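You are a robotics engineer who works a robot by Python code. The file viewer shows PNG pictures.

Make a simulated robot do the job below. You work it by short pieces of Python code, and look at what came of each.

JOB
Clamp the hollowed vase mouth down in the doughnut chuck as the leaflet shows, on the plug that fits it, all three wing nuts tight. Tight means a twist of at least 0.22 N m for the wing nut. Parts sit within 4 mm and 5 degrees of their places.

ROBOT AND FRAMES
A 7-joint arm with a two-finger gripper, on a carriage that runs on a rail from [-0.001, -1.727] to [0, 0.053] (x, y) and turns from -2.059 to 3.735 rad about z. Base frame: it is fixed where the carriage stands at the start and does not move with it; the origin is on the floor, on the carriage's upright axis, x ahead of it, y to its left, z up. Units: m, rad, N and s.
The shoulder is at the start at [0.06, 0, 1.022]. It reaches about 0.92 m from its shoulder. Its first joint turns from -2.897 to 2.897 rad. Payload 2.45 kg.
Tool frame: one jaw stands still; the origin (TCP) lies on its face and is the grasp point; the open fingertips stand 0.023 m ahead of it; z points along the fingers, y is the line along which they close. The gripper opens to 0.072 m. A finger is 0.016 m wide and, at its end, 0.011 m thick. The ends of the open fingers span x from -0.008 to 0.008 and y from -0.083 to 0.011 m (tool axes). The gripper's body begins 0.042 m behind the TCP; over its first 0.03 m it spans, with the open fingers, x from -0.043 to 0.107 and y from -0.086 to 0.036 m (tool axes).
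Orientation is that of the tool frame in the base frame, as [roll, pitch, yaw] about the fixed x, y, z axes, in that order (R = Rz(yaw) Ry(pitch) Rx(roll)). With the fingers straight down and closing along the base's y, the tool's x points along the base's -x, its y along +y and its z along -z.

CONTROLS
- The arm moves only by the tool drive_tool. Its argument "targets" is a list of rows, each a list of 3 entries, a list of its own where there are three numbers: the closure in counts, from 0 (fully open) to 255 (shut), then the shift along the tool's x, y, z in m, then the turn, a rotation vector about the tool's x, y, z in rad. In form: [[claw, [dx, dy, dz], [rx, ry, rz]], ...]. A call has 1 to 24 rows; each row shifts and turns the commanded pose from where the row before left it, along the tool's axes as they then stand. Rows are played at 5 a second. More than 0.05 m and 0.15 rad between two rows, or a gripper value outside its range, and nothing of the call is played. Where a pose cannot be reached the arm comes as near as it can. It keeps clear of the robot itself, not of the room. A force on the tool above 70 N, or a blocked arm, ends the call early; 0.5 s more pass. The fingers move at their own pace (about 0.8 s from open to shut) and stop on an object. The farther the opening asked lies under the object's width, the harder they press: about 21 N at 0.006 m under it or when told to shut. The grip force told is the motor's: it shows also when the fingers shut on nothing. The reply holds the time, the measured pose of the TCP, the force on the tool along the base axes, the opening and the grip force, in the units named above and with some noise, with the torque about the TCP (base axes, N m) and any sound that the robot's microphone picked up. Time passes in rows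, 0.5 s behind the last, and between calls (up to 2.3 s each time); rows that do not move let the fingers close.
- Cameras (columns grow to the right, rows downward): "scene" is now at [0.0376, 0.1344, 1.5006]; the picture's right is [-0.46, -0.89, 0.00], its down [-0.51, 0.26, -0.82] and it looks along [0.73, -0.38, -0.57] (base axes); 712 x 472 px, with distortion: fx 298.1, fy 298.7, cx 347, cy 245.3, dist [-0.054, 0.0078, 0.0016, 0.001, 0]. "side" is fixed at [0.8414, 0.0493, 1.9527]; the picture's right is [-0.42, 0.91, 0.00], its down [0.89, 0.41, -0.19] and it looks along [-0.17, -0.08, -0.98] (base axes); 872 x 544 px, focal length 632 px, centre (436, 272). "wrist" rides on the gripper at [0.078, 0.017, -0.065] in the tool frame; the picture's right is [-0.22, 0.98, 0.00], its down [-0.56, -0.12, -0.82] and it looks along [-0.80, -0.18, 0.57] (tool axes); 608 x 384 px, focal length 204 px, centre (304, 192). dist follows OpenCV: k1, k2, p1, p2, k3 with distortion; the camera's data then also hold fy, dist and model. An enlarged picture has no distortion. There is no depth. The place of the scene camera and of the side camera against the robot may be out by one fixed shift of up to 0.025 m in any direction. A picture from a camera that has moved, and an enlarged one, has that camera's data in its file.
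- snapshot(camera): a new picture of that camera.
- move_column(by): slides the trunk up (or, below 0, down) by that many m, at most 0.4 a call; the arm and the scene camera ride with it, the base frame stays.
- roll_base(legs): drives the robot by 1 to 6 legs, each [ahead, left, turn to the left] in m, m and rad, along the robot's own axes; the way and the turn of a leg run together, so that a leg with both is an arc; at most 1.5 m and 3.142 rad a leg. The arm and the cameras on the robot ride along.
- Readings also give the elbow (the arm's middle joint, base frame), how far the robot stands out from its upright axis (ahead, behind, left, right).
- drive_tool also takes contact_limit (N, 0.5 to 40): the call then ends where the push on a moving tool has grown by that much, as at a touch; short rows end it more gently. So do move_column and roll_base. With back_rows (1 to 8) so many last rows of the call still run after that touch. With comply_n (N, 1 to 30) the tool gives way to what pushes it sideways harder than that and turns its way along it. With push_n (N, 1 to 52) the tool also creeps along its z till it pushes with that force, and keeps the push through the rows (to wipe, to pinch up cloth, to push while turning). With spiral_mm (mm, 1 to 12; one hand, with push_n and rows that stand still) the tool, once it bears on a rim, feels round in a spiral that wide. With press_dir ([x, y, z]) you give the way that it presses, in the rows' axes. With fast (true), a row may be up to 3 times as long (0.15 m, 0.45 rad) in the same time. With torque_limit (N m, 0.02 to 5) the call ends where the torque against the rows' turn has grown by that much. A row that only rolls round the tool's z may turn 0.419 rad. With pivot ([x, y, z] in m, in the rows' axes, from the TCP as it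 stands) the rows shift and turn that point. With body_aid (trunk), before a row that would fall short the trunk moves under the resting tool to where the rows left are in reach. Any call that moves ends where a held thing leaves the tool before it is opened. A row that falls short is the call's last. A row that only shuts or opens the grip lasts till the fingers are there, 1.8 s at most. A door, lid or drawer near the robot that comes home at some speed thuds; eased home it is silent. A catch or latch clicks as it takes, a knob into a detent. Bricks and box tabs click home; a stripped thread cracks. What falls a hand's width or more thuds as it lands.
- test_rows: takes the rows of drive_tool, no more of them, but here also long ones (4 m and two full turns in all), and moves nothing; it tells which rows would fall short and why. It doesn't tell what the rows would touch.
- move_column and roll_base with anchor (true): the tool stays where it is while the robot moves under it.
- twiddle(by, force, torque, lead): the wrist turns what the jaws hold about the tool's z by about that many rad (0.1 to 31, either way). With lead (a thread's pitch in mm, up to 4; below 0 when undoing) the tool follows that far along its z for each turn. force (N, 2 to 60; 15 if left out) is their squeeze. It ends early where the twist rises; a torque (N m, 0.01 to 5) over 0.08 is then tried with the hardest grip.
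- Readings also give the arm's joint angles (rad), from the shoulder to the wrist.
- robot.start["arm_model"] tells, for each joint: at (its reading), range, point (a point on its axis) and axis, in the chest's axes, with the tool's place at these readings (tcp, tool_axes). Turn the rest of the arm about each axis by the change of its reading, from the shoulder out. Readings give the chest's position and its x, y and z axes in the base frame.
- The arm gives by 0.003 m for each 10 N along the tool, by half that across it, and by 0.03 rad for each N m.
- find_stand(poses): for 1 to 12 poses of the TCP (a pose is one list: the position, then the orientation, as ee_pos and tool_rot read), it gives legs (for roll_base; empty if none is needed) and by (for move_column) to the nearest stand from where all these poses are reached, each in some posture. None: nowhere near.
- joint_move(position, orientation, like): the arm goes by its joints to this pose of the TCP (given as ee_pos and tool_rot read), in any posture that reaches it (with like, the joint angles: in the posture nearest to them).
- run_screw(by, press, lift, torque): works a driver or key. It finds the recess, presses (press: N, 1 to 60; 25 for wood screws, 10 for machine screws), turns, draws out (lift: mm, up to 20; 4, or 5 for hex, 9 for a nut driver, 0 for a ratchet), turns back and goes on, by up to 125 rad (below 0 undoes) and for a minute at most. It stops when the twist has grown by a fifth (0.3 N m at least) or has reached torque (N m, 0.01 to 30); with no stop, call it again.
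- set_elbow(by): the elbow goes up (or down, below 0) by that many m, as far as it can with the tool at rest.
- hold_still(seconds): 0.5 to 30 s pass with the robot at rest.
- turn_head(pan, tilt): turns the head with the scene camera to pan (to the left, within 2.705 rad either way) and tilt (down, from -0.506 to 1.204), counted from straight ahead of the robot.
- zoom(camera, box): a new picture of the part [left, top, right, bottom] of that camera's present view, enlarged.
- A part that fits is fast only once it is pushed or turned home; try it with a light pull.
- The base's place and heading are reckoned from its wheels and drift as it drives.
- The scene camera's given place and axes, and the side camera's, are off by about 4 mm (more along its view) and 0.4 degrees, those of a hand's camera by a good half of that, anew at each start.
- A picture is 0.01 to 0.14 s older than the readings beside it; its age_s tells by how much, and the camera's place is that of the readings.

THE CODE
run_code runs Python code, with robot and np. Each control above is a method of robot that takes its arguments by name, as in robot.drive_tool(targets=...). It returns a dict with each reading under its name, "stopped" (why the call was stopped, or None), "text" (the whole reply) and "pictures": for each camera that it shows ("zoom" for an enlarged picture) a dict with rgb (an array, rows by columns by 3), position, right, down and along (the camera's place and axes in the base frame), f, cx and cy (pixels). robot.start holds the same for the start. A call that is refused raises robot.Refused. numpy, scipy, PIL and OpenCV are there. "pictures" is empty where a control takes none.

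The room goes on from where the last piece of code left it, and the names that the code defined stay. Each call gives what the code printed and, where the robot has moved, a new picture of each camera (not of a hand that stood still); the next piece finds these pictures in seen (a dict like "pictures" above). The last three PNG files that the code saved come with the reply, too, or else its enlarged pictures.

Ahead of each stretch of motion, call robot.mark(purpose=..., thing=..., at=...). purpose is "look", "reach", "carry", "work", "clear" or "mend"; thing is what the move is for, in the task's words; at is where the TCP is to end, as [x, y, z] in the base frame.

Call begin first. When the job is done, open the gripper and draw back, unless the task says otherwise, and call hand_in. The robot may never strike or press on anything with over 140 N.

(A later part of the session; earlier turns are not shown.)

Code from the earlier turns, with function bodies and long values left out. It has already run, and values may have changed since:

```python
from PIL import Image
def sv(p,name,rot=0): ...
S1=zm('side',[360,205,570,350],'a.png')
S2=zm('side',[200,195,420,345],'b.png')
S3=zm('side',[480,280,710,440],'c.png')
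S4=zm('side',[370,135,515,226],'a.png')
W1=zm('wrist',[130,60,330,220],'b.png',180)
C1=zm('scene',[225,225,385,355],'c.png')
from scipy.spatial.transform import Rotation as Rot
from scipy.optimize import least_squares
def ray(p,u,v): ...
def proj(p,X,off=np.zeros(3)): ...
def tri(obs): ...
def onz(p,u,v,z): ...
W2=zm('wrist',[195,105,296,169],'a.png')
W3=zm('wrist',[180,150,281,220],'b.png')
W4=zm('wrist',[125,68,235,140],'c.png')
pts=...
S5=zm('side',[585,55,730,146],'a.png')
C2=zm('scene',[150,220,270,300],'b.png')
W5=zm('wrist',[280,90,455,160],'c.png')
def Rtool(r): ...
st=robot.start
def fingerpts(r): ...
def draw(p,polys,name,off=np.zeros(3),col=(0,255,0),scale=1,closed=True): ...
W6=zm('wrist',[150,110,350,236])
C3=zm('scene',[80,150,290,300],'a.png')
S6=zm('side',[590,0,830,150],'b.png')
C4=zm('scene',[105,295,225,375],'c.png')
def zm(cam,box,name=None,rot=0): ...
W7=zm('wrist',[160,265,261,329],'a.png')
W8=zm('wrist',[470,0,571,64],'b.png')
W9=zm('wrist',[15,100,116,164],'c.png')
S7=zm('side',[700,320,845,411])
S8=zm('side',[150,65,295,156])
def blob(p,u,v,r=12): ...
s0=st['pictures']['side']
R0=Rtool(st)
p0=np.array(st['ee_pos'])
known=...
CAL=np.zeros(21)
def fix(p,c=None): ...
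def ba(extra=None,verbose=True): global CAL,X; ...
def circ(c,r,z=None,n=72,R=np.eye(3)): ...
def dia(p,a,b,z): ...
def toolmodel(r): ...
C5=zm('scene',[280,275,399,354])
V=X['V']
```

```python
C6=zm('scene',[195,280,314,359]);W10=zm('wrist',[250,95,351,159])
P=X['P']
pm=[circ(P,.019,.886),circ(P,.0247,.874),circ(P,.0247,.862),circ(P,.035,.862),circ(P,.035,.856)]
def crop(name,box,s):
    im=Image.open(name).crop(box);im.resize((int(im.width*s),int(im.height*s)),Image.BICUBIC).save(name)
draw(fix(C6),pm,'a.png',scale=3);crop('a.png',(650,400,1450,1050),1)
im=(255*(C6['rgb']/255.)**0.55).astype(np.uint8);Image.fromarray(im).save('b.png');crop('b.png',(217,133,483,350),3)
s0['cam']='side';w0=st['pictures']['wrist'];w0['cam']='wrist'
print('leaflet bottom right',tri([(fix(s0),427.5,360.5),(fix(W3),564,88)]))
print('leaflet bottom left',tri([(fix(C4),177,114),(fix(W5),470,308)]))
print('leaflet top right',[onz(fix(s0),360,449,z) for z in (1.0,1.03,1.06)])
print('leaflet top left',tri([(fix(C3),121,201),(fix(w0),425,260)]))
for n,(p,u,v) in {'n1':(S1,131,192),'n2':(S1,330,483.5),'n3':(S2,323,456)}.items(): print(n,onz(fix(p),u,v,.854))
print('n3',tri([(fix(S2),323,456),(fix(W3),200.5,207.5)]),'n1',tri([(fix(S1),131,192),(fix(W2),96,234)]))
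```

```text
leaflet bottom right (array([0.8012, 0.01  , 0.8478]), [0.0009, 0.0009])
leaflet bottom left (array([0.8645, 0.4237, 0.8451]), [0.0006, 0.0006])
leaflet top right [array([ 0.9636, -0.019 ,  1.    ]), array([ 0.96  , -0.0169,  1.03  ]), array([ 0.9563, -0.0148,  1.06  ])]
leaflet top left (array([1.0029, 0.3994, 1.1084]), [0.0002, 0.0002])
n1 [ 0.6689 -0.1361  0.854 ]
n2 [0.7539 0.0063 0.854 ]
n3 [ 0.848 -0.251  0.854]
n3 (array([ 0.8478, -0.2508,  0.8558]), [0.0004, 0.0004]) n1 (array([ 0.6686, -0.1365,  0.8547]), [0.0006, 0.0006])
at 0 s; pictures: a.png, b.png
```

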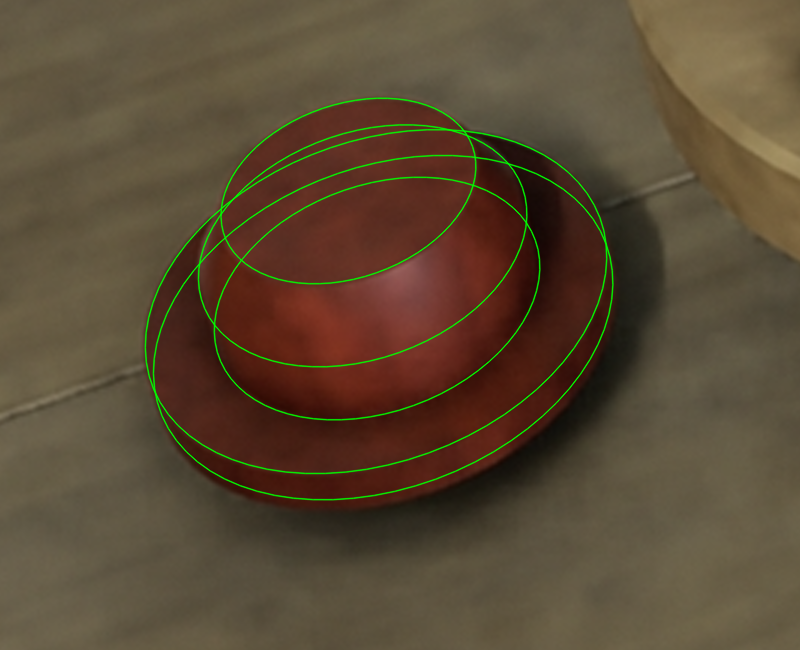

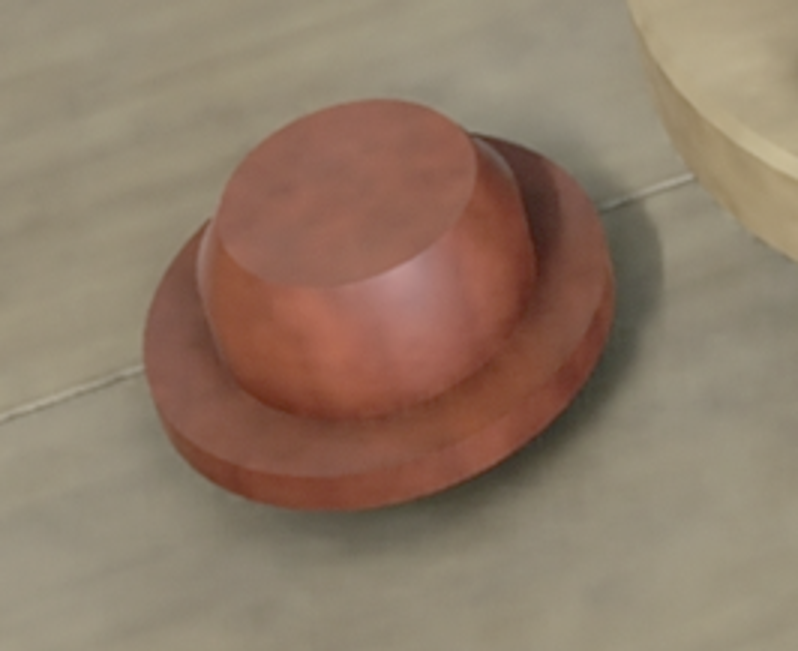

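```python
from scipy.spatial.transform import Slerp
from scipy.ndimage import gaussian_filter1d
def Rd(psi,tilt=0):
    a=np.radians(psi);x=np.array([np.cos(a),np.sin(a),0]);z=np.array([0,0,-1.])
    return np.stack([x,np.cross(z,x),z],1)@Rot.from_euler('y',-tilt,degrees=True).as_matrix()
def claw(w): return int(np.clip(round(255*(1-w/0.072)),0,255))
CMD={'p':p0.copy(),'R':Rd(180),'c':0};LAST=st
def path(wps,v=0.2,w=0.65,smooth=1.0,start=None):
    """wps: (p,R,claw[,v]); returns poses at 5 Hz, corners rounded, eased at both ends"""
    s=start or CMD
    Ps=[s['p']];Rs=[s['R']];Cs=[s['c']];T=[0]
    for q in wps:
        vv=q[3] if len(q)>3 else v
        dt=max(np.linalg.norm(q[0]-Ps[-1])/vv,Rot.from_matrix(Rs[-1].T@q[1]).magnitude()/w,abs(q[2]-Cs[-1])/300,0.02)
        Ps.append(np.array(q[0],float));Rs.append(q[1]);Cs.append(q[2]);T.append(T[-1]+dt)
    pad=0.3*smooth;n=max(1,int(np.ceil((T[-1]+2*pad)/0.2-1e-6)))
    t=np.linspace(-pad,T[-1]+pad,n*20+1);tc=np.clip(t,0,T[-1])
    Q=Slerp(T,Rot.from_matrix(Rs))(tc).as_quat()
    for i in range(1,len(Q)):
        if Q[i]@Q[i-1]<0:Q[i]*=-1
    D=np.c_[np.stack([np.interp(tc,T,np.array(Ps)[:,i]) for i in range(3)],1),Q,np.interp(tc,T,Cs)]
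    k=int(pad/(t[1]-t[0]))
    if k>0:
        ker=np.hanning(2*k+1)**0.5;ker/=ker.sum();Dp=np.pad(D,((k,k),(0,0)),mode='edge')
        D=np.stack([np.convolve(Dp[:,i],ker,'valid') for i in range(8)],1)
    return [(d[:3],Rot.from_quat(d[3:7]).as_matrix(),int(round(d[7]))) for d in D[20::20]]
def torows(poses,start=None):
    s=start or CMD;p,R=s['p'],s['R'];rows=[]
    for q,Q,c in poses:
        rows.append([int(c),[round(float(a),6) for a in R.T@(q-p)],[round(float(a),6) for a in Rot.from_matrix(R.T@Q).as_rotvec()]]);p,R=q,Q
    return rows
def show(r):
    e=Rot.from_matrix(Rtool(r)@CMD['R'].T).as_rotvec()
    print('t',r['t'],'stop',r['stopped'],'pos',r['ee_pos'],'err mm',np.round((r['ee_pos']-CMD['p'])*1000,1),'rot err',np.round(e,3),'F',r['wrist_force'],'T',r['wrist_torque'],'open',r['opening'],r['gripper_force'],'q',r['joint angles'])
    for l in r['text'].split('\n'):
        if l.split(':')[0] not in st and l.strip(): print('   >',l)
def play(poses,quiet=False,**kw):
    global LAST
    n=int(np.ceil(len(poses)/24));m=int(np.ceil(len(poses)/n))
    for i in range(0,len(poses),m):
        ch=poses[i:i+m];r=robot.drive_tool(targets=torows(ch),**kw);LAST=r
        CMD.update(p=ch[-1][0].copy(),R=ch[-1][1].copy(),c=ch[-1][2])
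        if not quiet or r['stopped']: show(r)
        if r['stopped']:
            CMD.update(p=np.array(r['ee_pos']),R=Rtool(r));break
    return r
RP=Rd(120,8)
def tcp_for(c,R,half,zt=0.023): return np.array(c,float)-R@np.array([0,-half,zt])
gP=tcp_for([P[0],P[1],0.865],RP,0.0247+0.005)
pre=gP+[0,0,0.055]
ps=path([(pre+[-0.03,0.015,0.12],RP,0),(pre,RP,0)],v=0.2)
print(len(ps),pre)
print(robot.test_rows(targets=torows(ps))['text'])
```

```text
15 [0.6908 0.128  0.9428]
every row is in reach
at 0 s; pictures: scene, wrist, side
```

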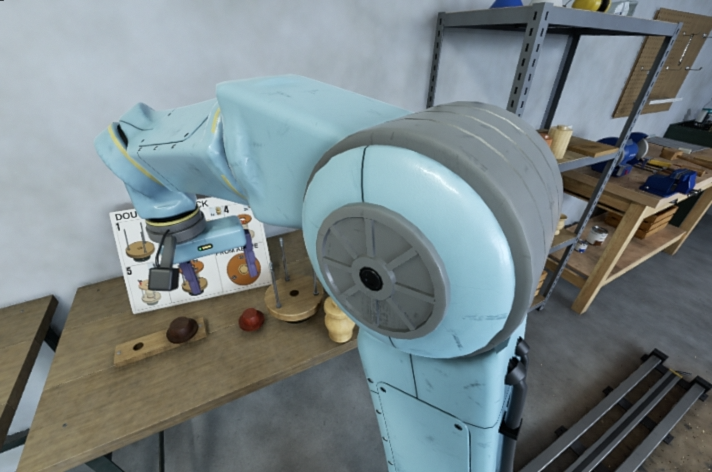

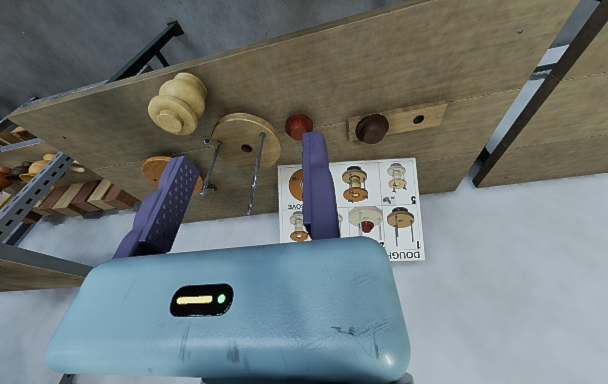

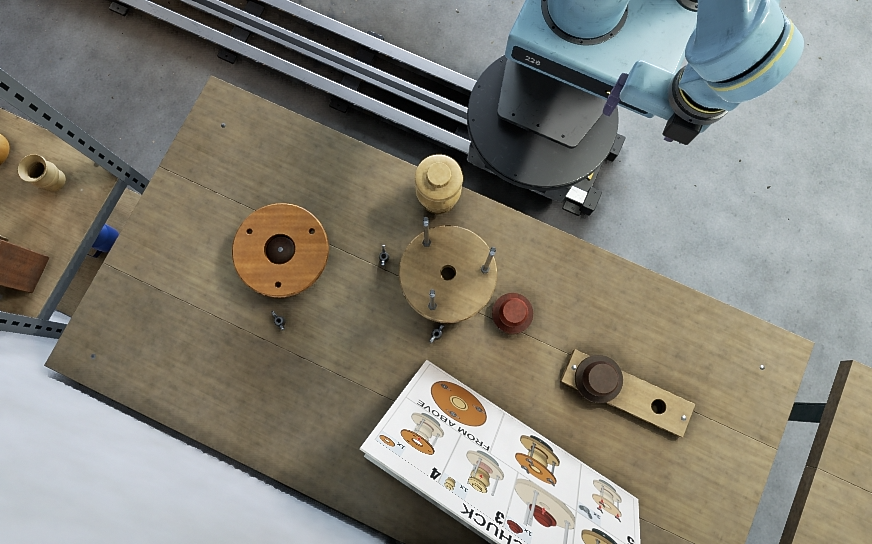

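```python
robot.mark(purpose='reach',thing='red plug',at=[round(float(a),4) for a in gP])
r=play(ps);rA=r
print(r['text'])
```

```text
t 3.3 stop None pos [0.6892, 0.1267, 0.9423] err mm [-1.6 -1.3 -0.5] rot err [0.004 0.003 0.003] F [0.3, -0.1, 0.2] T [-0.01, 0.02, 0.01] open 0.0722 0.1 q [-0.342, 0.883, -0.204, 1.227, -0.288, 1.173, 0.922]
   > joints allow a turn about the tool's z of: [3.491, -4.363]
t: 3.3
ee_pos: [0.6892, 0.1267, 0.9423]
tool_rot: [-3.141, 0.135, 2.097]
wrist_force: [0.3, -0.1, 0.2]
wrist_torque: [-0.01, 0.02, 0.01]
opening: 0.0722
gripper_force: 0.1
joint angles: [-0.342, 0.883, -0.204, 1.227, -0.288, 1.173, 0.922]
elbow: [0.3798, 0.1084, 1.2535]
joints allow a turn about the tool's z of: [3.491, -4.363]
trunk travel left (down, up): [-0.505, 0.085]
robot x, y, heading: [-0.0057, 0.0009, -0.0]
stands out: [0.729, 0.228, 0.263, 1.937]
chest position: [-0.0004, -0.0009, 1.0226]
chest axes: [[1.0, 0.0, -0.0001], [0.0, 1.0, 0.0], [0.0001, 0.0, 1.0]]
head pan, tilt: [-0.475, 0.606]
at 4 s; pictures: scene, wrist, side
```

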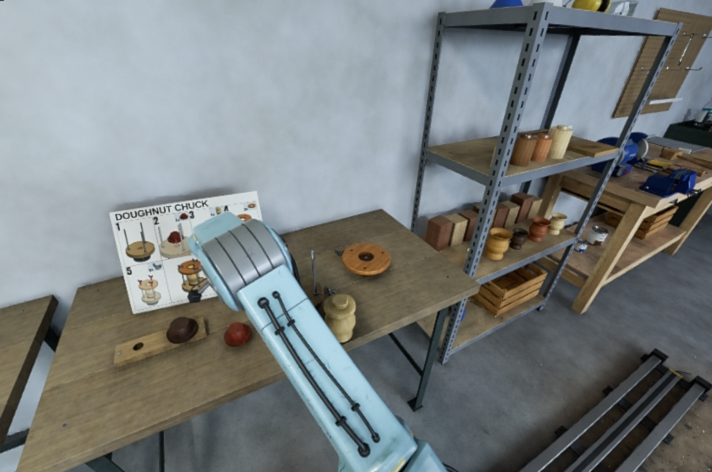

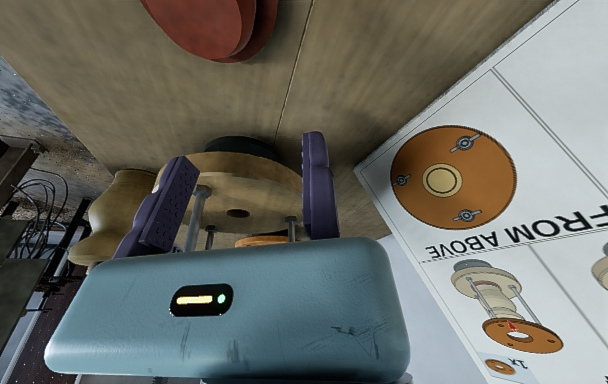

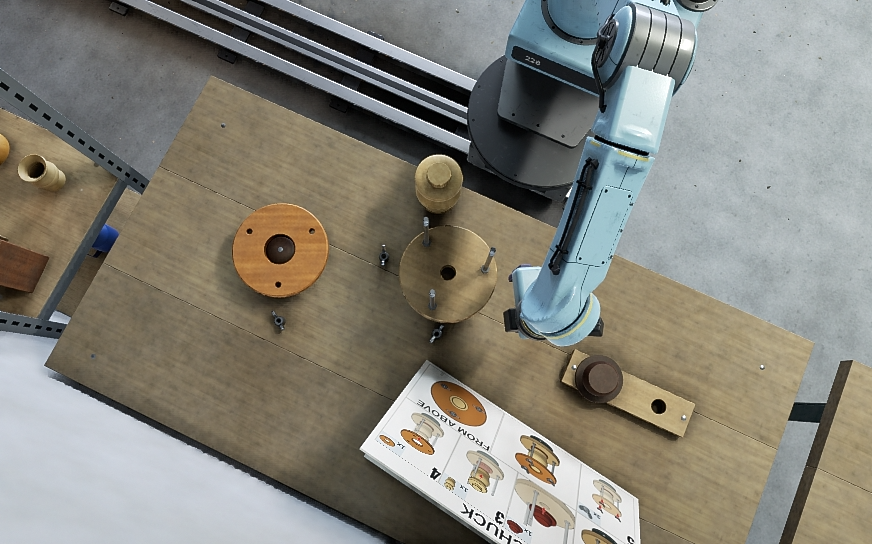

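```python
wA=seen['wrist'];wA['cam']='wrist';sA=seen['side'];sA['cam']='side'
C7=zm('scene',[180,285,299,364]);
draw(fix(C7),pm,'a.png')
W11=zm('wrist',[130,0,300,107],'b.png')
C8=zm('scene',[295,225,414,304],'c.png')
```

```text
at 4 s; pictures: a.png, b.png, c.png
```

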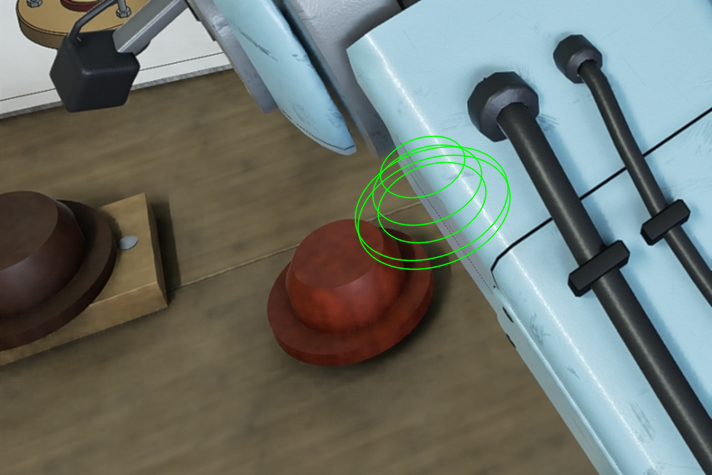

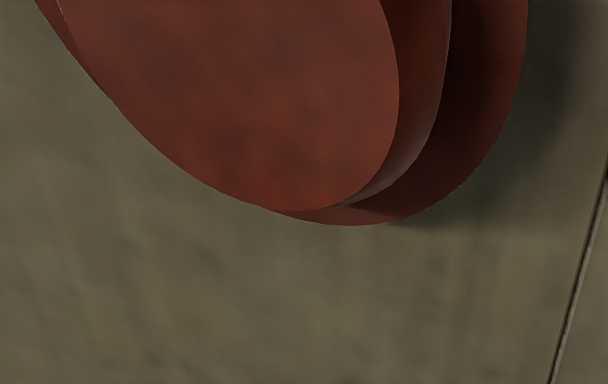

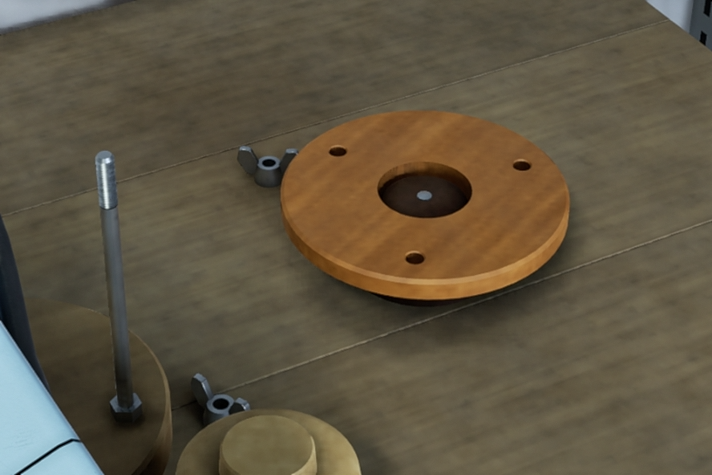

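```python
W12=zm('wrist',[180,170,310,252],'a.png')
W13=zm('wrist',[340,120,510,230],'b.png')
W14=zm('wrist',[50,160,200,280],'c.png')
print(onz(fix(C7),340.5,254,.886))
d=np.abs(sA['rgb'].astype(int)-s0['rgb']).mean(2)
print([round(d[v-12:v+12,u-12:u+12].mean(),1) for u,v in ((383,256),(437,333),(278,320),(280,249),(438,174),(448,272),(600,378))])
```

```text
[0.6314 0.1537 0.886 ]
[np.float64(14.1), np.float64(19.1), np.float64(10.4), np.float64(8.0), np.float64(41.4), np.float64(17.3), np.float64(1.0)]
at 4 s; pictures: a.png, b.png, c.png
```

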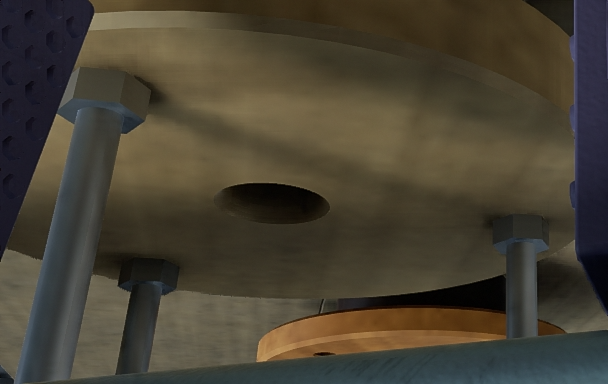

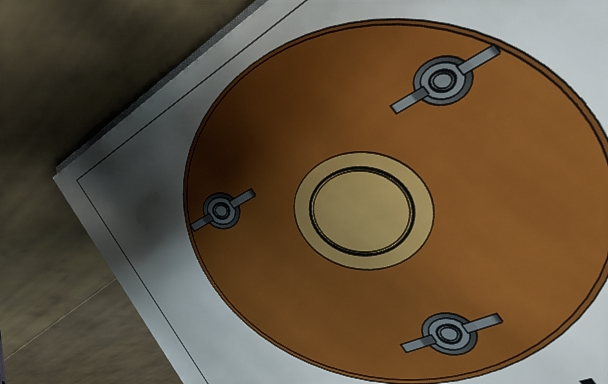

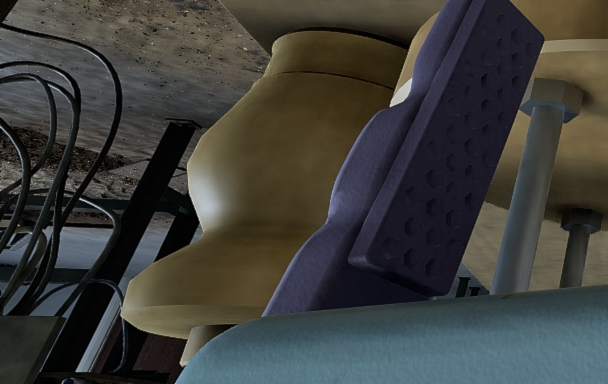

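```python
S9=zm('side',[370,300,515,391],'a.png')
pts['H'].append((W12,272,203));pts['A'].append((C8,104.5,155.5));pts['V'].append((C8,267,443))
pts['Ab']=[(S1,293,141),(W12,147,284),(W2,146,236)]
pts['Bb']=[(S1,512.5,238),(W12,101,116),(W2,404,185)]
pts['Cb']=[(S1,314.5,378),(W12,521,244)]
pts['h1']=[(S2,443,131.5),(C8,415,258)];pts['h2']=[(S2,217,132),(C8,522,165)];pts['h3']=[(S2,321,325),(C8,338,151)]
pts['hc']=[(S2,326,196),(C8,425,189.5)];pts['hs']=[(S2,328.5,198),(C8,424,195.5)]
pts['n3']=[(S2,323,456),(W3,200.5,207.5),(C8,268,162)];pts['n1']=[(S1,131,192),(C8,221,403),(W2,96,234)]
ba()
edge=[(399,85),(392,140),(372,182),(340,205),(296,211),(389,22),(180,168),(112,98),(62,8)]
E=np.array([onz(fix(W11),u,v,X['P'][2]) for u,v in edge])
s=least_squares(lambda c:np.linalg.norm(E[:,:2]-c[:2],axis=1)-c[2],[.63,.15,.019]);print(s.x,s.fun)
print(onz(fix(C7),340.5,254,X['P'][2]))
```

```text
res V wrist [0.142  0.9403]
  res V scene [0.0936 1.0923]
  res D wrist [1.4363 1.2524]
  res n1 wrist [ 0.8172 -0.1239]
  res known scene [ 0.3408 -0.8983]
cost 18.199780600583267
[[ 0.0083 -0.0046 -0.0069]
 [ 0.0005  0.0009 -0.0003]
 [ 0.0041  0.0024 -0.0029]
 [ 0.0011  0.0001  0.0014]
 [ 0.0022 -0.0024  0.0024]
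 [ 0.0003  0.0014 -0.0014]
 [ 0.0057  0.0014  0.0046]]
A [ 0.6279 -0.0709  1.057 ] [0.0007 0.0008 0.0008]
B [0.628  0.0363 1.057 ] [0.0006 0.0007 0.0008]
C [ 0.7212 -0.0173  1.057 ] [0.0006 0.0009 0.0008]
H [ 0.659  -0.0173  0.9087] [0.0005 0.0008 0.0008]
V [ 0.5265 -0.096   0.9655] [0.0009 0.0007 0.0014]
P [0.6673 0.1109 0.8829] [0.0007 0.0009 0.0014]
r1 [0.7094 0.2425 0.8575] [0.0008 0.0009 0.0013]
r2 [0.7093 0.4426 0.8575] [0.0011 0.001  0.0013]
rh [0.7091 0.3978 0.8564] [0.0011 0.001  0.0014]
D [0.7093 0.2881 0.8884] [0.0009 0.0009 0.0014]
led [0.4102 0.1564 1.2737] [0.001  0.0006 0.0007]
t1 [0.5693 0.5427 0.8396] [0.0012 0.0012 0.0012]
t2 [ 0.569  -0.5185  0.8396] [0.0017 0.0019 0.0012]
Ab [ 0.6281 -0.0709  0.9146] [0.0007 0.0009 0.0008]
Bb [0.6277 0.0362 0.9147] [0.0005 0.0008 0.0008]
Cb [ 0.7216 -0.017   0.9146] [0.0005 0.001  0.0008]
h1 [ 0.688  -0.2623  0.8872] [0.0011 0.0013 0.0014]
h2 [ 0.7334 -0.3598  0.8874] [0.0013 0.0016 0.0015]
h3 [ 0.7953 -0.2719  0.8871] [0.0011 0.0015 0.0015]
hc [ 0.7393 -0.2984  0.887 ] [0.0012 0.0015 0.0014]
hs [ 0.7393 -0.2981  0.8829] [0.0012 0.0015 0.0014]
n3 [ 0.8495 -0.2522  0.8513] [0.0011 0.0016 0.0015]
n1 [ 0.6693 -0.1371  0.8512] [0.001  0.0011 0.0013]
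[0.6331 0.157  0.0195] [-0.0001 -0.0002  0.0001  0.0002 -0.0001  0.0002  0.0001 -0.0001  0.0001]
[0.6319 0.1544 0.8829]
at 4 s; pictures: a.png
```

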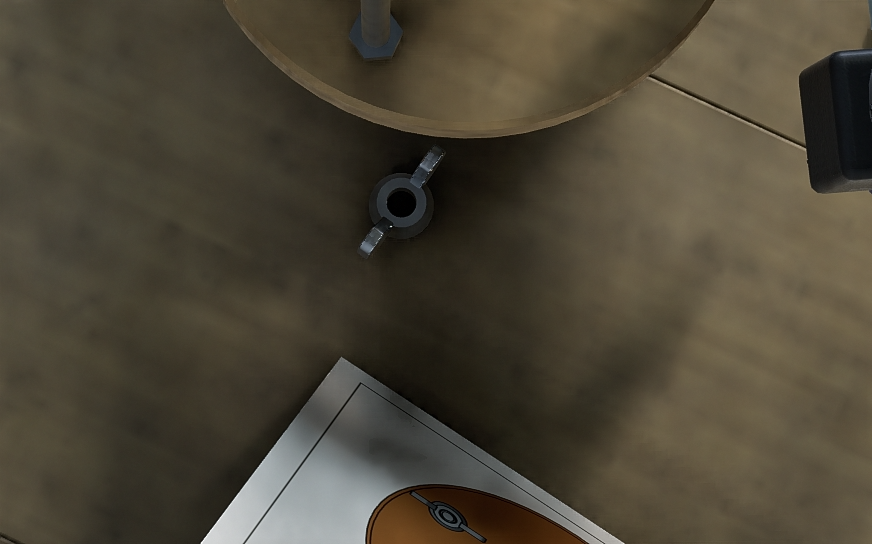

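```python
CMD['p']+=np.array([-0.001,-0.0008,-0.0002])
P=np.array([0.6328,0.1563,0.883])
gP=tcp_for([P[0],P[1],0.862],RP,0.025+0.005)
robot.mark(purpose='reach',thing='red plug',at=[round(float(a),4) for a in gP])
r=play(path([(gP+[0,0,0.048],RP,0),(gP+[0,0,0.028],RP,0)],v=0.12))
rB=r
def plugmodel(P,R=np.eye(3)):
    return [circ(P+R@np.array([0,0,dz]),rr,R=R) for rr,dz in((.0193,0),(.025,-.010),(.025,-.024),(.0355,-.024),(.0355,-.032),(.0127,-.044))]
wB=r['pictures']['wrist'] if 'wrist' in r['pictures'] else robot.snapshot(camera='wrist')['pictures']['wrist']
W15=zm('wrist',[130,60,370,212]);draw(fix(W15),plugmodel(P),'a.png',scale=1.5)
```

```text
t 5.2 stop None pos [0.6571, 0.1731, 0.9144] err mm [-0.1 -1.   1.6] rot err [0.001 0.003 0.002] F [0.0, 0.2, -0.5] T [-0.01, -0.01, 0.01] open 0.0722 0.1 q [-0.438, 0.874, -0.209, 1.344, -0.251, 1.058, 1.047]
   > joints allow a turn about the tool's z of: [3.491, -4.538]
at 5 s; pictures: scene, wrist, side, a.png
```

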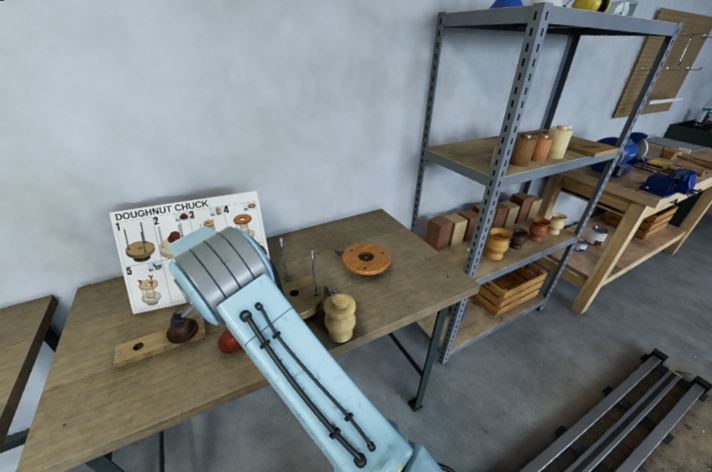

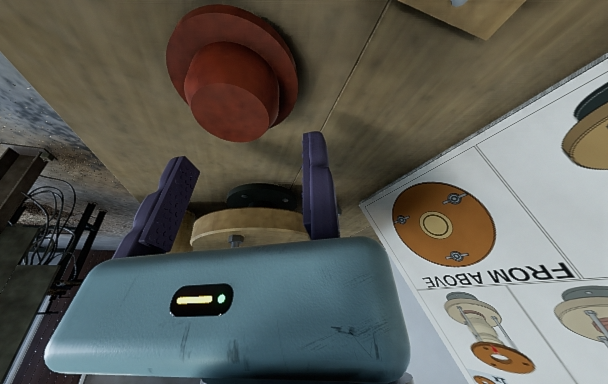

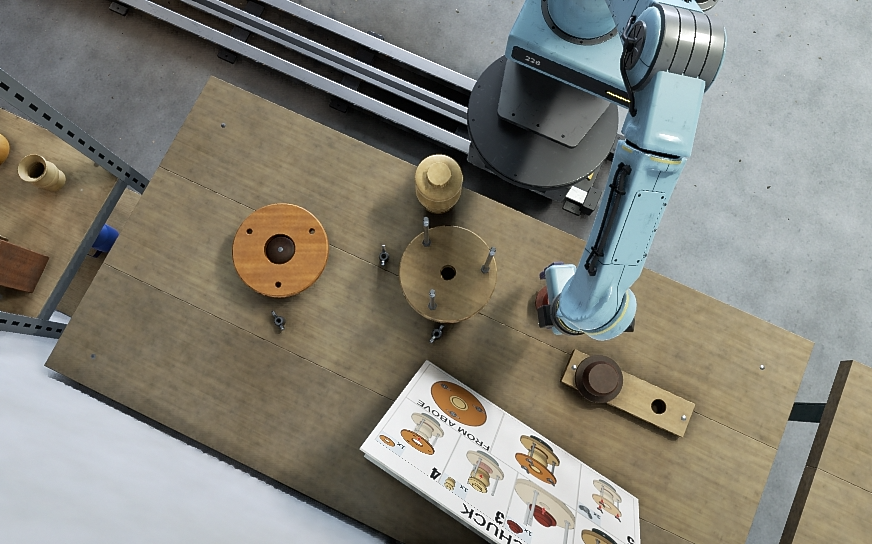

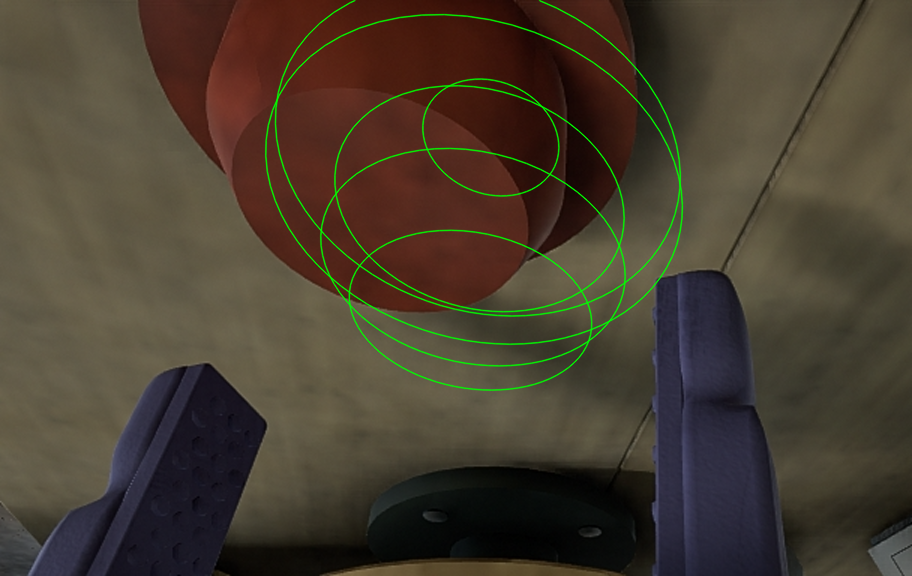

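```python
from scipy.ndimage import map_coordinates, gaussian_filter
def fitcircle(p,c,r,R=np.eye(3),win=0.002,n=90,free_r=True,mask=None,it=3,show_=None):
    """fit a circle lying in the plane (c, R[:,2]) to colour edges"""
    q=fix(p);g=np.stack([gaussian_filter(np.sqrt(p['rgb'][...,i].astype(float)),0.8) for i in range(3)],-1)
    c=np.array(c,float);a=np.linspace(0,2*np.pi,n,endpoint=False)
    if mask is not None: a=a[mask(np.degrees(a))]
    U=np.stack([np.cos(a),np.sin(a)],1)
    for k in range(it):
        ds=np.linspace(-win,win,81);E=[];Wt=[]
        for u in U:
            uv=proj(q,c+np.outer(r+ds,R[:,:2]@u))-0.5
            if uv.min()<1 or uv[:,0].max()>g.shape[1]-2 or uv[:,1].max()>g.shape[0]-2: continue
            pr=np.stack([map_coordinates(g[...,i],[uv[:,1],uv[:,0]],order=1) for i in range(3)],1)
            gr=np.linalg.norm(gaussian_filter1d(pr,2,axis=0,order=1),axis=1);j=gr.argmax()
            E.append(u*(r+ds[j]));Wt.append(gr[j])
        E=np.array(E)
        s=least_squares(lambda x:np.r_[np.linalg.norm(E-x[:2],axis=1)-(x[2] if free_r else r),1e-3*(x[2]-r)],[0,0,r],loss='cauchy',f_scale=max(0.00015,win/8))
        c=c+R[:,:2]@s.x[:2];r=s.x[2];win=max(win*0.55,0.0005)
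    inl=np.mean(np.abs(s.fun[:-1])<0.0003)
    return c,round(r,5),round(inl,2)
c0=onz(fix(W15),380/1.5,200/1.5,.883)
print(fitcircle(W15,c0,.0193,win=.003))
r=robot.hold_still(seconds=1.0);show(r)
W16=zm('wrist',[110,0,370,164])
c1,rr,_=fitcircle(W16,c0,.0193,win=.003);print(c1,rr,_)
draw(fix(W16),plugmodel(c1),'a.png',scale=1.5)
```

```text
(array([0.6192, 0.1748, 0.883 ]), np.float64(0.01941), np.float64(0.98))
t 6.2 stop None pos [0.6574, 0.1732, 0.9144] err mm [ 0.2 -0.9  1.6] rot err [0.003 0.001 0.003] F [0.4, 0.5, -0.5] T [-0.01, 0.0, 0.02] open 0.0722 0.1 q [-0.438, 0.874, -0.208, 1.342, -0.251, 1.059, 1.047]
   > mean force: [-0.09, 0.1, 0.23]
[0.6191 0.1747 0.883 ] 0.01942 0.98
at 6 s; pictures: scene, wrist, side, a.png
```

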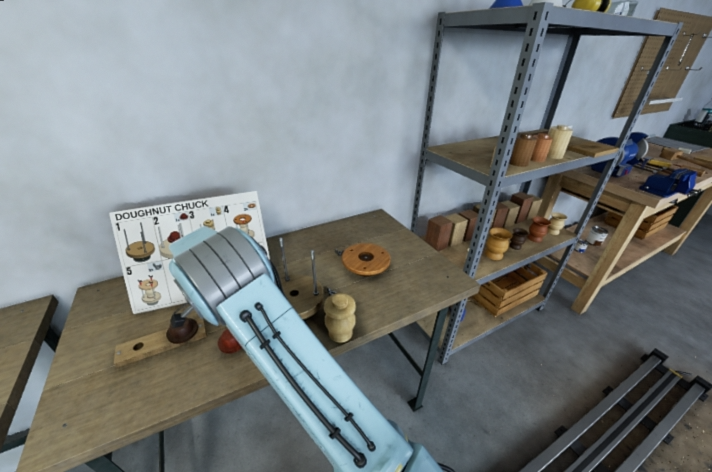

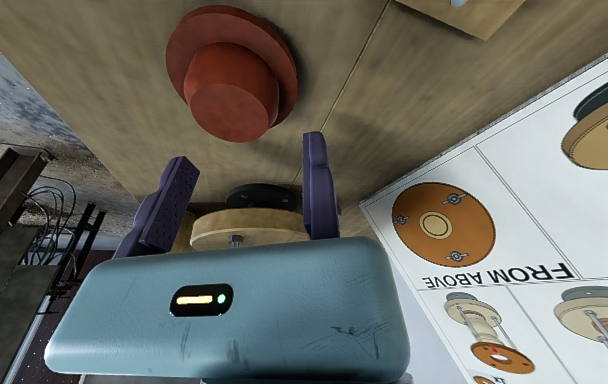

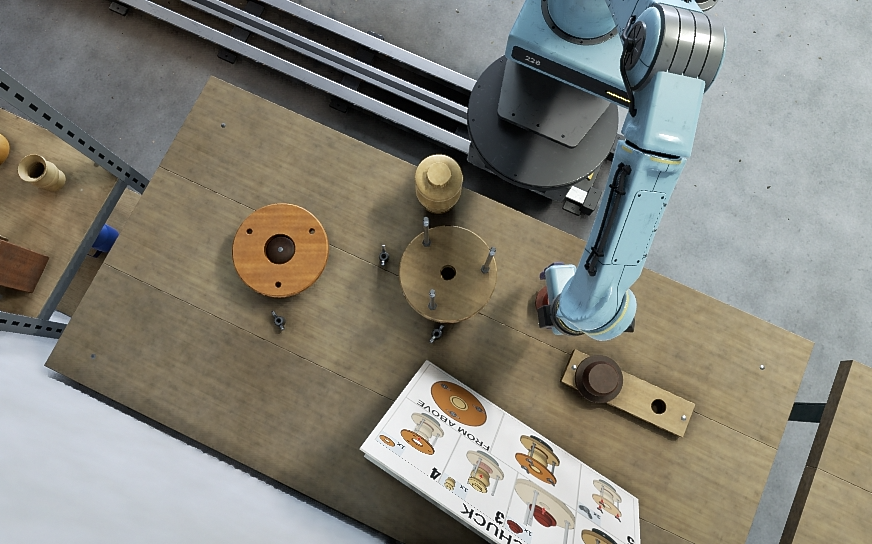

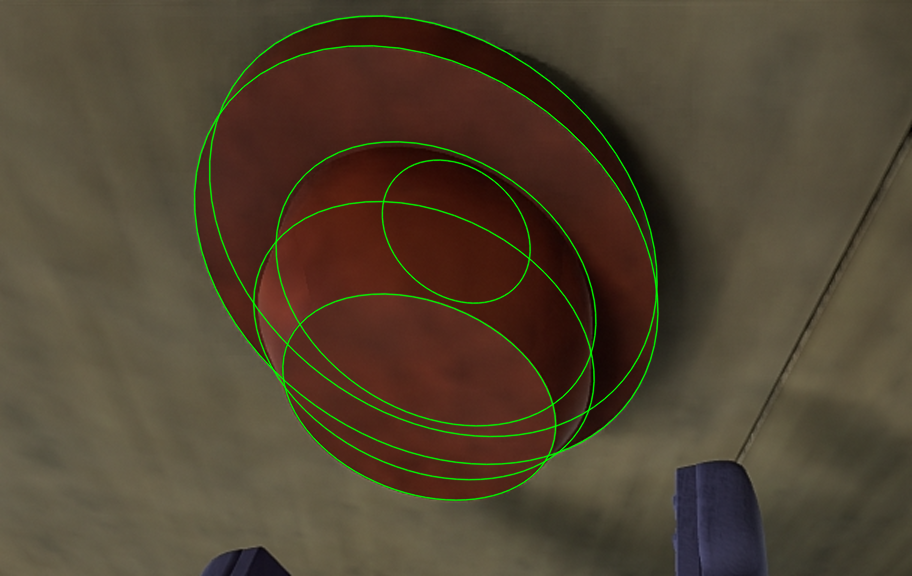

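```python
P=c1.copy()
BIAS=np.array([0.0,-0.0007,0.001])
g5=tcp_for([P[0],P[1],0.862],RP,0.0245+0.005)-BIAS
gP=tcp_for([P[0],P[1],0.862],RP,0.0245+0.001)-BIAS
robot.mark(purpose='reach',thing='red plug',at=[round(float(a),4) for a in gP])
r=play(path([(g5+[0,0,0.024],RP,0),(g5+[0,0,0.006],RP,20),(gP,RP,35)],v=0.06,smooth=0.7))
W17=zm('wrist',[130,80,370,232])
c2,rr,inl=fitcircle(W17,P,.0194,win=.003,mask=lambda a:(a<240));print(c2,rr,inl)
draw(fix(W17),plugmodel(P),'a.png',scale=1.5)
print('in tool',Rtool(r).T@(c2-[0,0,.021]-r['ee_pos']))
def grip(c,n=1,**kw): return play([(CMD['p'],CMD['R'],c)]*n,**kw)
if np.linalg.norm(c2-P)<0.003 and inl>0.5:
    r=grip(claw(0.040),2)
```

```text
t 7.9 stop None pos [0.6403, 0.1914, 0.8837] err mm [ 0.7  0.5 -0.1] rot err [ 0.003  0.001 -0.001] F [-0.1, -0.5, 0.0] T [0.01, 0.0, 0.02] open 0.0627 0.1 q [-0.478, 0.892, -0.208, 1.414, -0.216, 0.958, 1.115]
   > joints allow a turn about the tool's z of: [3.491, -4.538]
[0.6195 0.172  0.883 ] 0.01987 0.9
in tool [-0.0034 -0.0277  0.0224]
t 9.1 stop None pos [0.6402, 0.1915, 0.8838] err mm [0.6 0.6 0. ] rot err [ 0.002  0.003 -0.002] F [-1.4, -0.4, -0.1] T [-0.01, 0.05, -0.01] open 0.0476 20.7 q [-0.478, 0.892, -0.208, 1.414, -0.218, 0.96, 1.115]
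   > mean force: [-0.22, -0.01, 0.14]
   > joints allow a turn about the tool's z of: [3.491, -4.538]
at 9 s; pictures: scene, wrist, side, a.png
```

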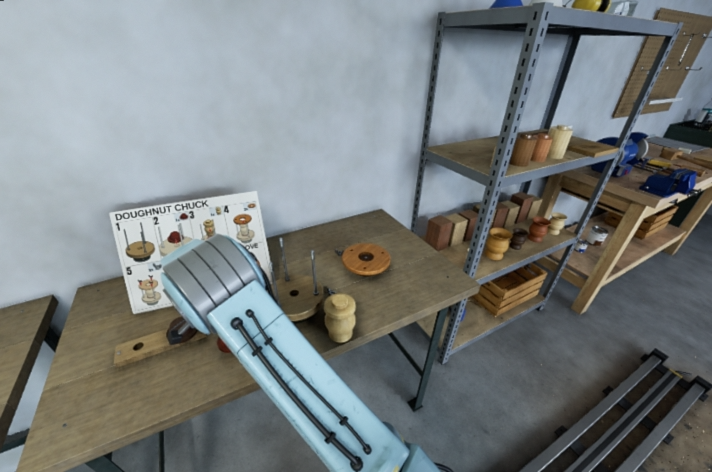

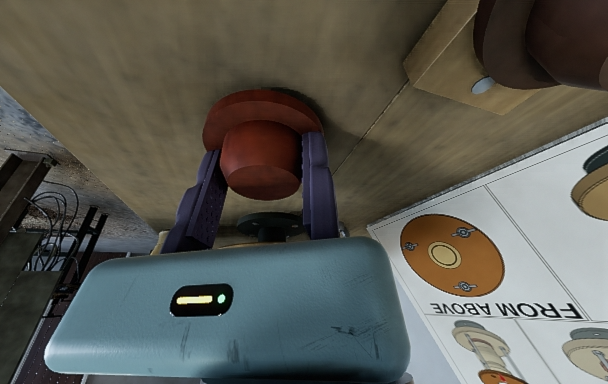

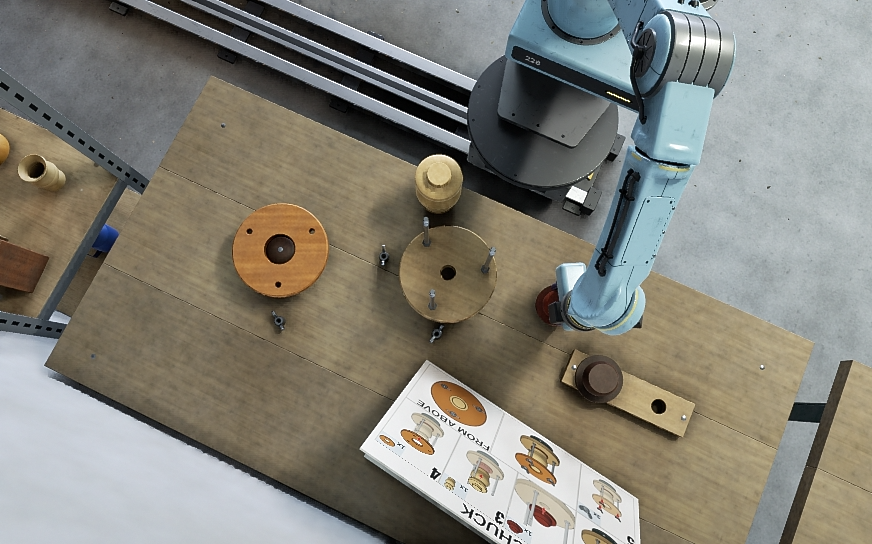

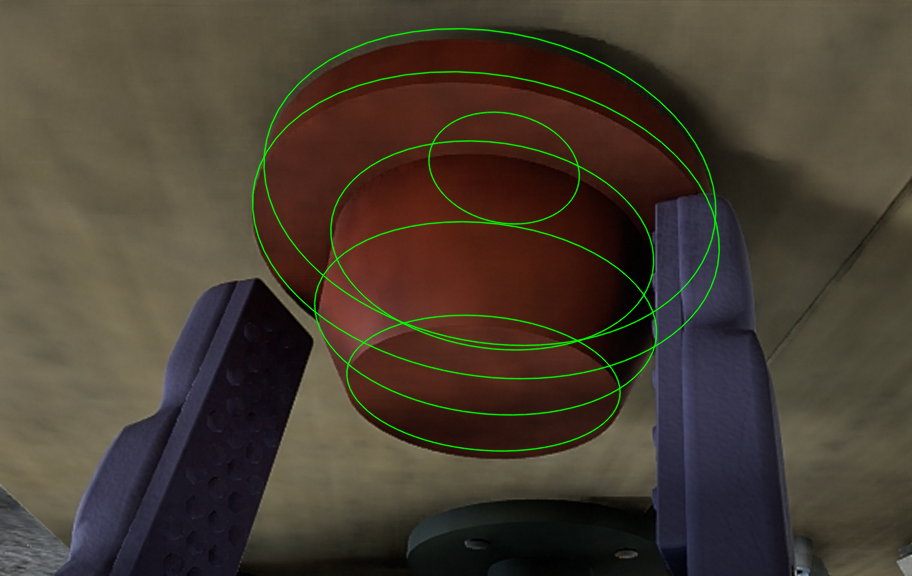

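```python
def fitpose(ps,circles,c,R=np.eye(3),win=12,it=5,dof=(0,1,2,3,4),n=90,prior=None):
    """circles: (centre in object, radius, mask or None); edge fit in pixels"""
    if isinstance(ps,dict): ps=[ps]
    qs=[fix(p) for p in ps];gs=[np.stack([gaussian_filter(np.sqrt(p['rgb'][...,i].astype(float)),0.7) for i in range(3)],-1) for p in ps]
    c=np.array(c,float);Q=[];Tn=[]
    for cc,r,mask in circles:
        a=np.linspace(0,2*np.pi,n,endpoint=False)
        if mask is not None: a=a[np.abs((np.degrees(a)-mask[0]+180)%360-180)<=mask[1]]
        Q.append(np.array(cc)+r*np.stack([np.cos(a),np.sin(a),0*a],1));Tn.append(np.stack([-np.sin(a),np.cos(a),0*a],1))
    Q=np.concatenate(Q);Tn=np.concatenate(Tn);dof=list(dof)
    for k in range(it):
        M=[]
        for q,g in zip(qs,gs):
            uv=proj(q,c+Q@R.T);t=proj(q,c+(Q+1e-4*Tn)@R.T)-uv;t/=np.linalg.norm(t,axis=1)[:,None];N=np.stack([t[:,1],-t[:,0]],1)
            ds=np.linspace(-win,win,int(win*8)+1);S=uv[:,None]+N[:,None]*ds[None,:,None]-0.5
            pr=np.stack([map_coordinates(g[...,i],[S[...,1],S[...,0]],order=1,mode='nearest') for i in range(3)],-1)
            gr=np.linalg.norm(gaussian_filter1d(pr,2,axis=1,order=1),axis=2);j=gr.argmax(1)
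            ok=(uv.min(1)>win)&(uv[:,0]<g.shape[1]-win)&(uv[:,1]<g.shape[0]-win)&(gr.max(1)>0.02)&(j>0)&(j<len(ds)-1)
            M.append((ok,(uv+N*ds[j][:,None])[ok],N[ok]))
        def res(x):
            y=np.zeros(6);y[dof]=x;RR=Rot.from_rotvec(y[3:]).as_matrix()@R
            return np.concatenate([((proj(q,c+y[:3]+Q[ok]@RR.T)-E)*N).sum(1) for q,(ok,E,N) in zip(qs,M)])
        s=least_squares(res,np.zeros(len(dof)),loss='cauchy',f_scale=max(0.5,win/5),x_scale=np.array([.001]*3+[.03]*3)[dof])
        y=np.zeros(6);y[dof]=s.x;c=c+y[:3];R=Rot.from_rotvec(y[3:]).as_matrix()@R;win=max(2.5,win*.6)
    return c,R,round(float(np.mean(np.abs(s.fun)<1)),2),len(s.fun)
W18=zm('wrist',[150,75,360,208])
PC=[((0,0,0),.01915,None),((0,0,-.024),.0354,(95,70)),((0,0,-.032),.0354,(95,55))]
c,Rp,inl,n=fitpose(W18,PC,c2+[.002,.001,0],win=8)
print(c,Rp[:,2],inl,n);Rt=Rtool(r);plug_t=Rt.T@(c-r['ee_pos']);plug_ax=Rt.T@Rp[:,2];print(plug_t,plug_ax)
draw(fix(W18),plugmodel(c,Rp),'a.png',scale=1.5)
print(fitpose(W16,PC,c1,win=8))
AM=st['arm_model']
def fk(q,chest=None):
    chest=np.array(LAST['chest position'] if chest is None else chest)
    R=np.eye(3);t=np.zeros(3);out=[]
    for i in range(7):
        a=np.array(AM['axis'][i]);a=a/np.linalg.norm(a);pt=np.array(AM['point'][i])
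        Ri=Rot.from_rotvec(a*(q[i]-AM['at'][i])).as_matrix()
        t=R@(pt-Ri@pt)+t;R=R@Ri;out.append((R.copy(),t+chest,R@pt+t+chest,R@a))
    return R@np.array(AM['tcp'])+t+chest,R@np.array(AM['tool_axes']).T,out
tp,tR,out=fk(r['joint angles']);print(tp,r['ee_pos']);print([o[2] for o in out[3:]],[o[3] for o in out[3:]])
S10=zm('side',[480,150,760,360]);draw(fix(S10),[np.array([o[2] for o in out[3:]]+[tp])]+[circ(out[5][2],.05)],'b.png',closed=False)
```

```text
[0.6223 0.1758 0.8844] [0.0013 0.0067 1.    ] 0.9 153
[-0.0047 -0.0234  0.0001] [-0.1305  0.0029 -0.9914]
(array([0.6191, 0.1751, 0.8834]), array([[ 1.    , -0.    ,  0.0024],
       [-0.    ,  0.9999,  0.0139],
       [-0.0024, -0.0139,  0.9999]]), 0.94, 153)
[0.6392 0.1896 0.8846] [0.6402, 0.1915, 0.8838]
[array([0.3646, 0.1483, 1.2483]), array([0.4636, 0.1772, 1.2087]), array([0.6269, 0.2111, 1.0645]), array([0.6316, 0.2028, 0.9952])] [array([-0.335 ,  0.9284, -0.1608]), array([ 0.7405,  0.1539, -0.6542]), array([-0.0219,  0.7985, -0.6016]), array([ 0.068 , -0.1181, -0.9907])]
at 9 s; pictures: a.png, b.png
```

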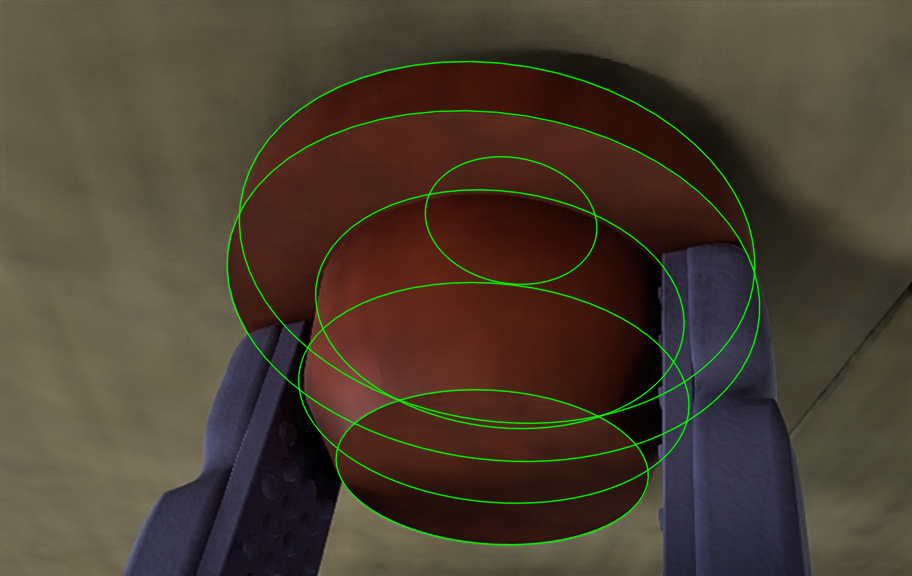

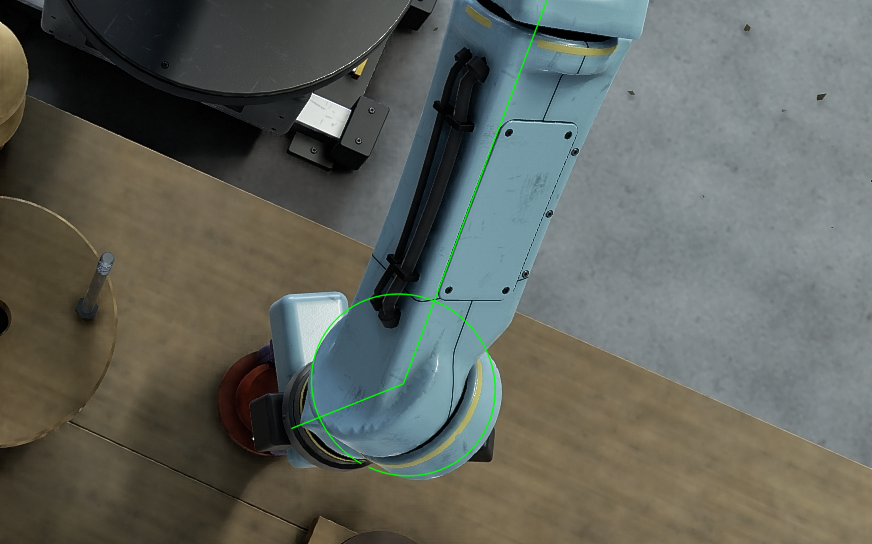

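```python
RP2=Rd(114,8)
H=X['H'].copy()
stub_t=plug_t-0.044*plug_ax
seat=H+[0,0,-0.012]-RP2@stub_t
print(seat)
robot.mark(purpose='carry',thing='red plug',at=[round(float(a),4) for a in seat])
cl=CMD['c'];a=CMD['p']
ps=path([(np.array([a[0]+0.003,a[1]-0.005,1.03]),RP,cl),(np.array([0.657,0.125,1.125]),Rd(117,8),cl),(np.array([seat[0],seat[1],1.13]),RP2,cl),(np.array([seat[0],seat[1],1.02]),RP2,cl,0.1)],v=0.18)
r=play(ps)
def chuckmodel():
    L=[circ(X['H'],.0134),circ(X['H'],.080)]
    for k in 'ABC': L+= [circ(X[k],.004,X['Ab'][2]),circ(X[k],.004),np.array([X[k],[*X[k][:2],X['H'][2]]])]
    return L
W19=zm('wrist',[60,0,460,252]);draw(fix(W19),chuckmodel()+plugmodel(r['ee_pos']+Rtool(r)@plug_t),'a.png',scale=1.5)
```

```text
[ 0.6784 -0.0032  0.9401]
t 13.6 stop None pos [0.6794, -0.0039, 1.0236] err mm [ 1.  -0.7  3.6] rot err [0.001 0.003 0.003] F [0.8, -0.1, -0.9] T [-0.01, -0.02, 0.01] open 0.0476 20.9 q [-0.185, 0.742, -0.279, 1.269, -0.29, 1.292, 0.738]
   > joints allow a turn about the tool's z of: [3.84, -4.189]
at 14 s; pictures: scene, wrist, side, a.png
```

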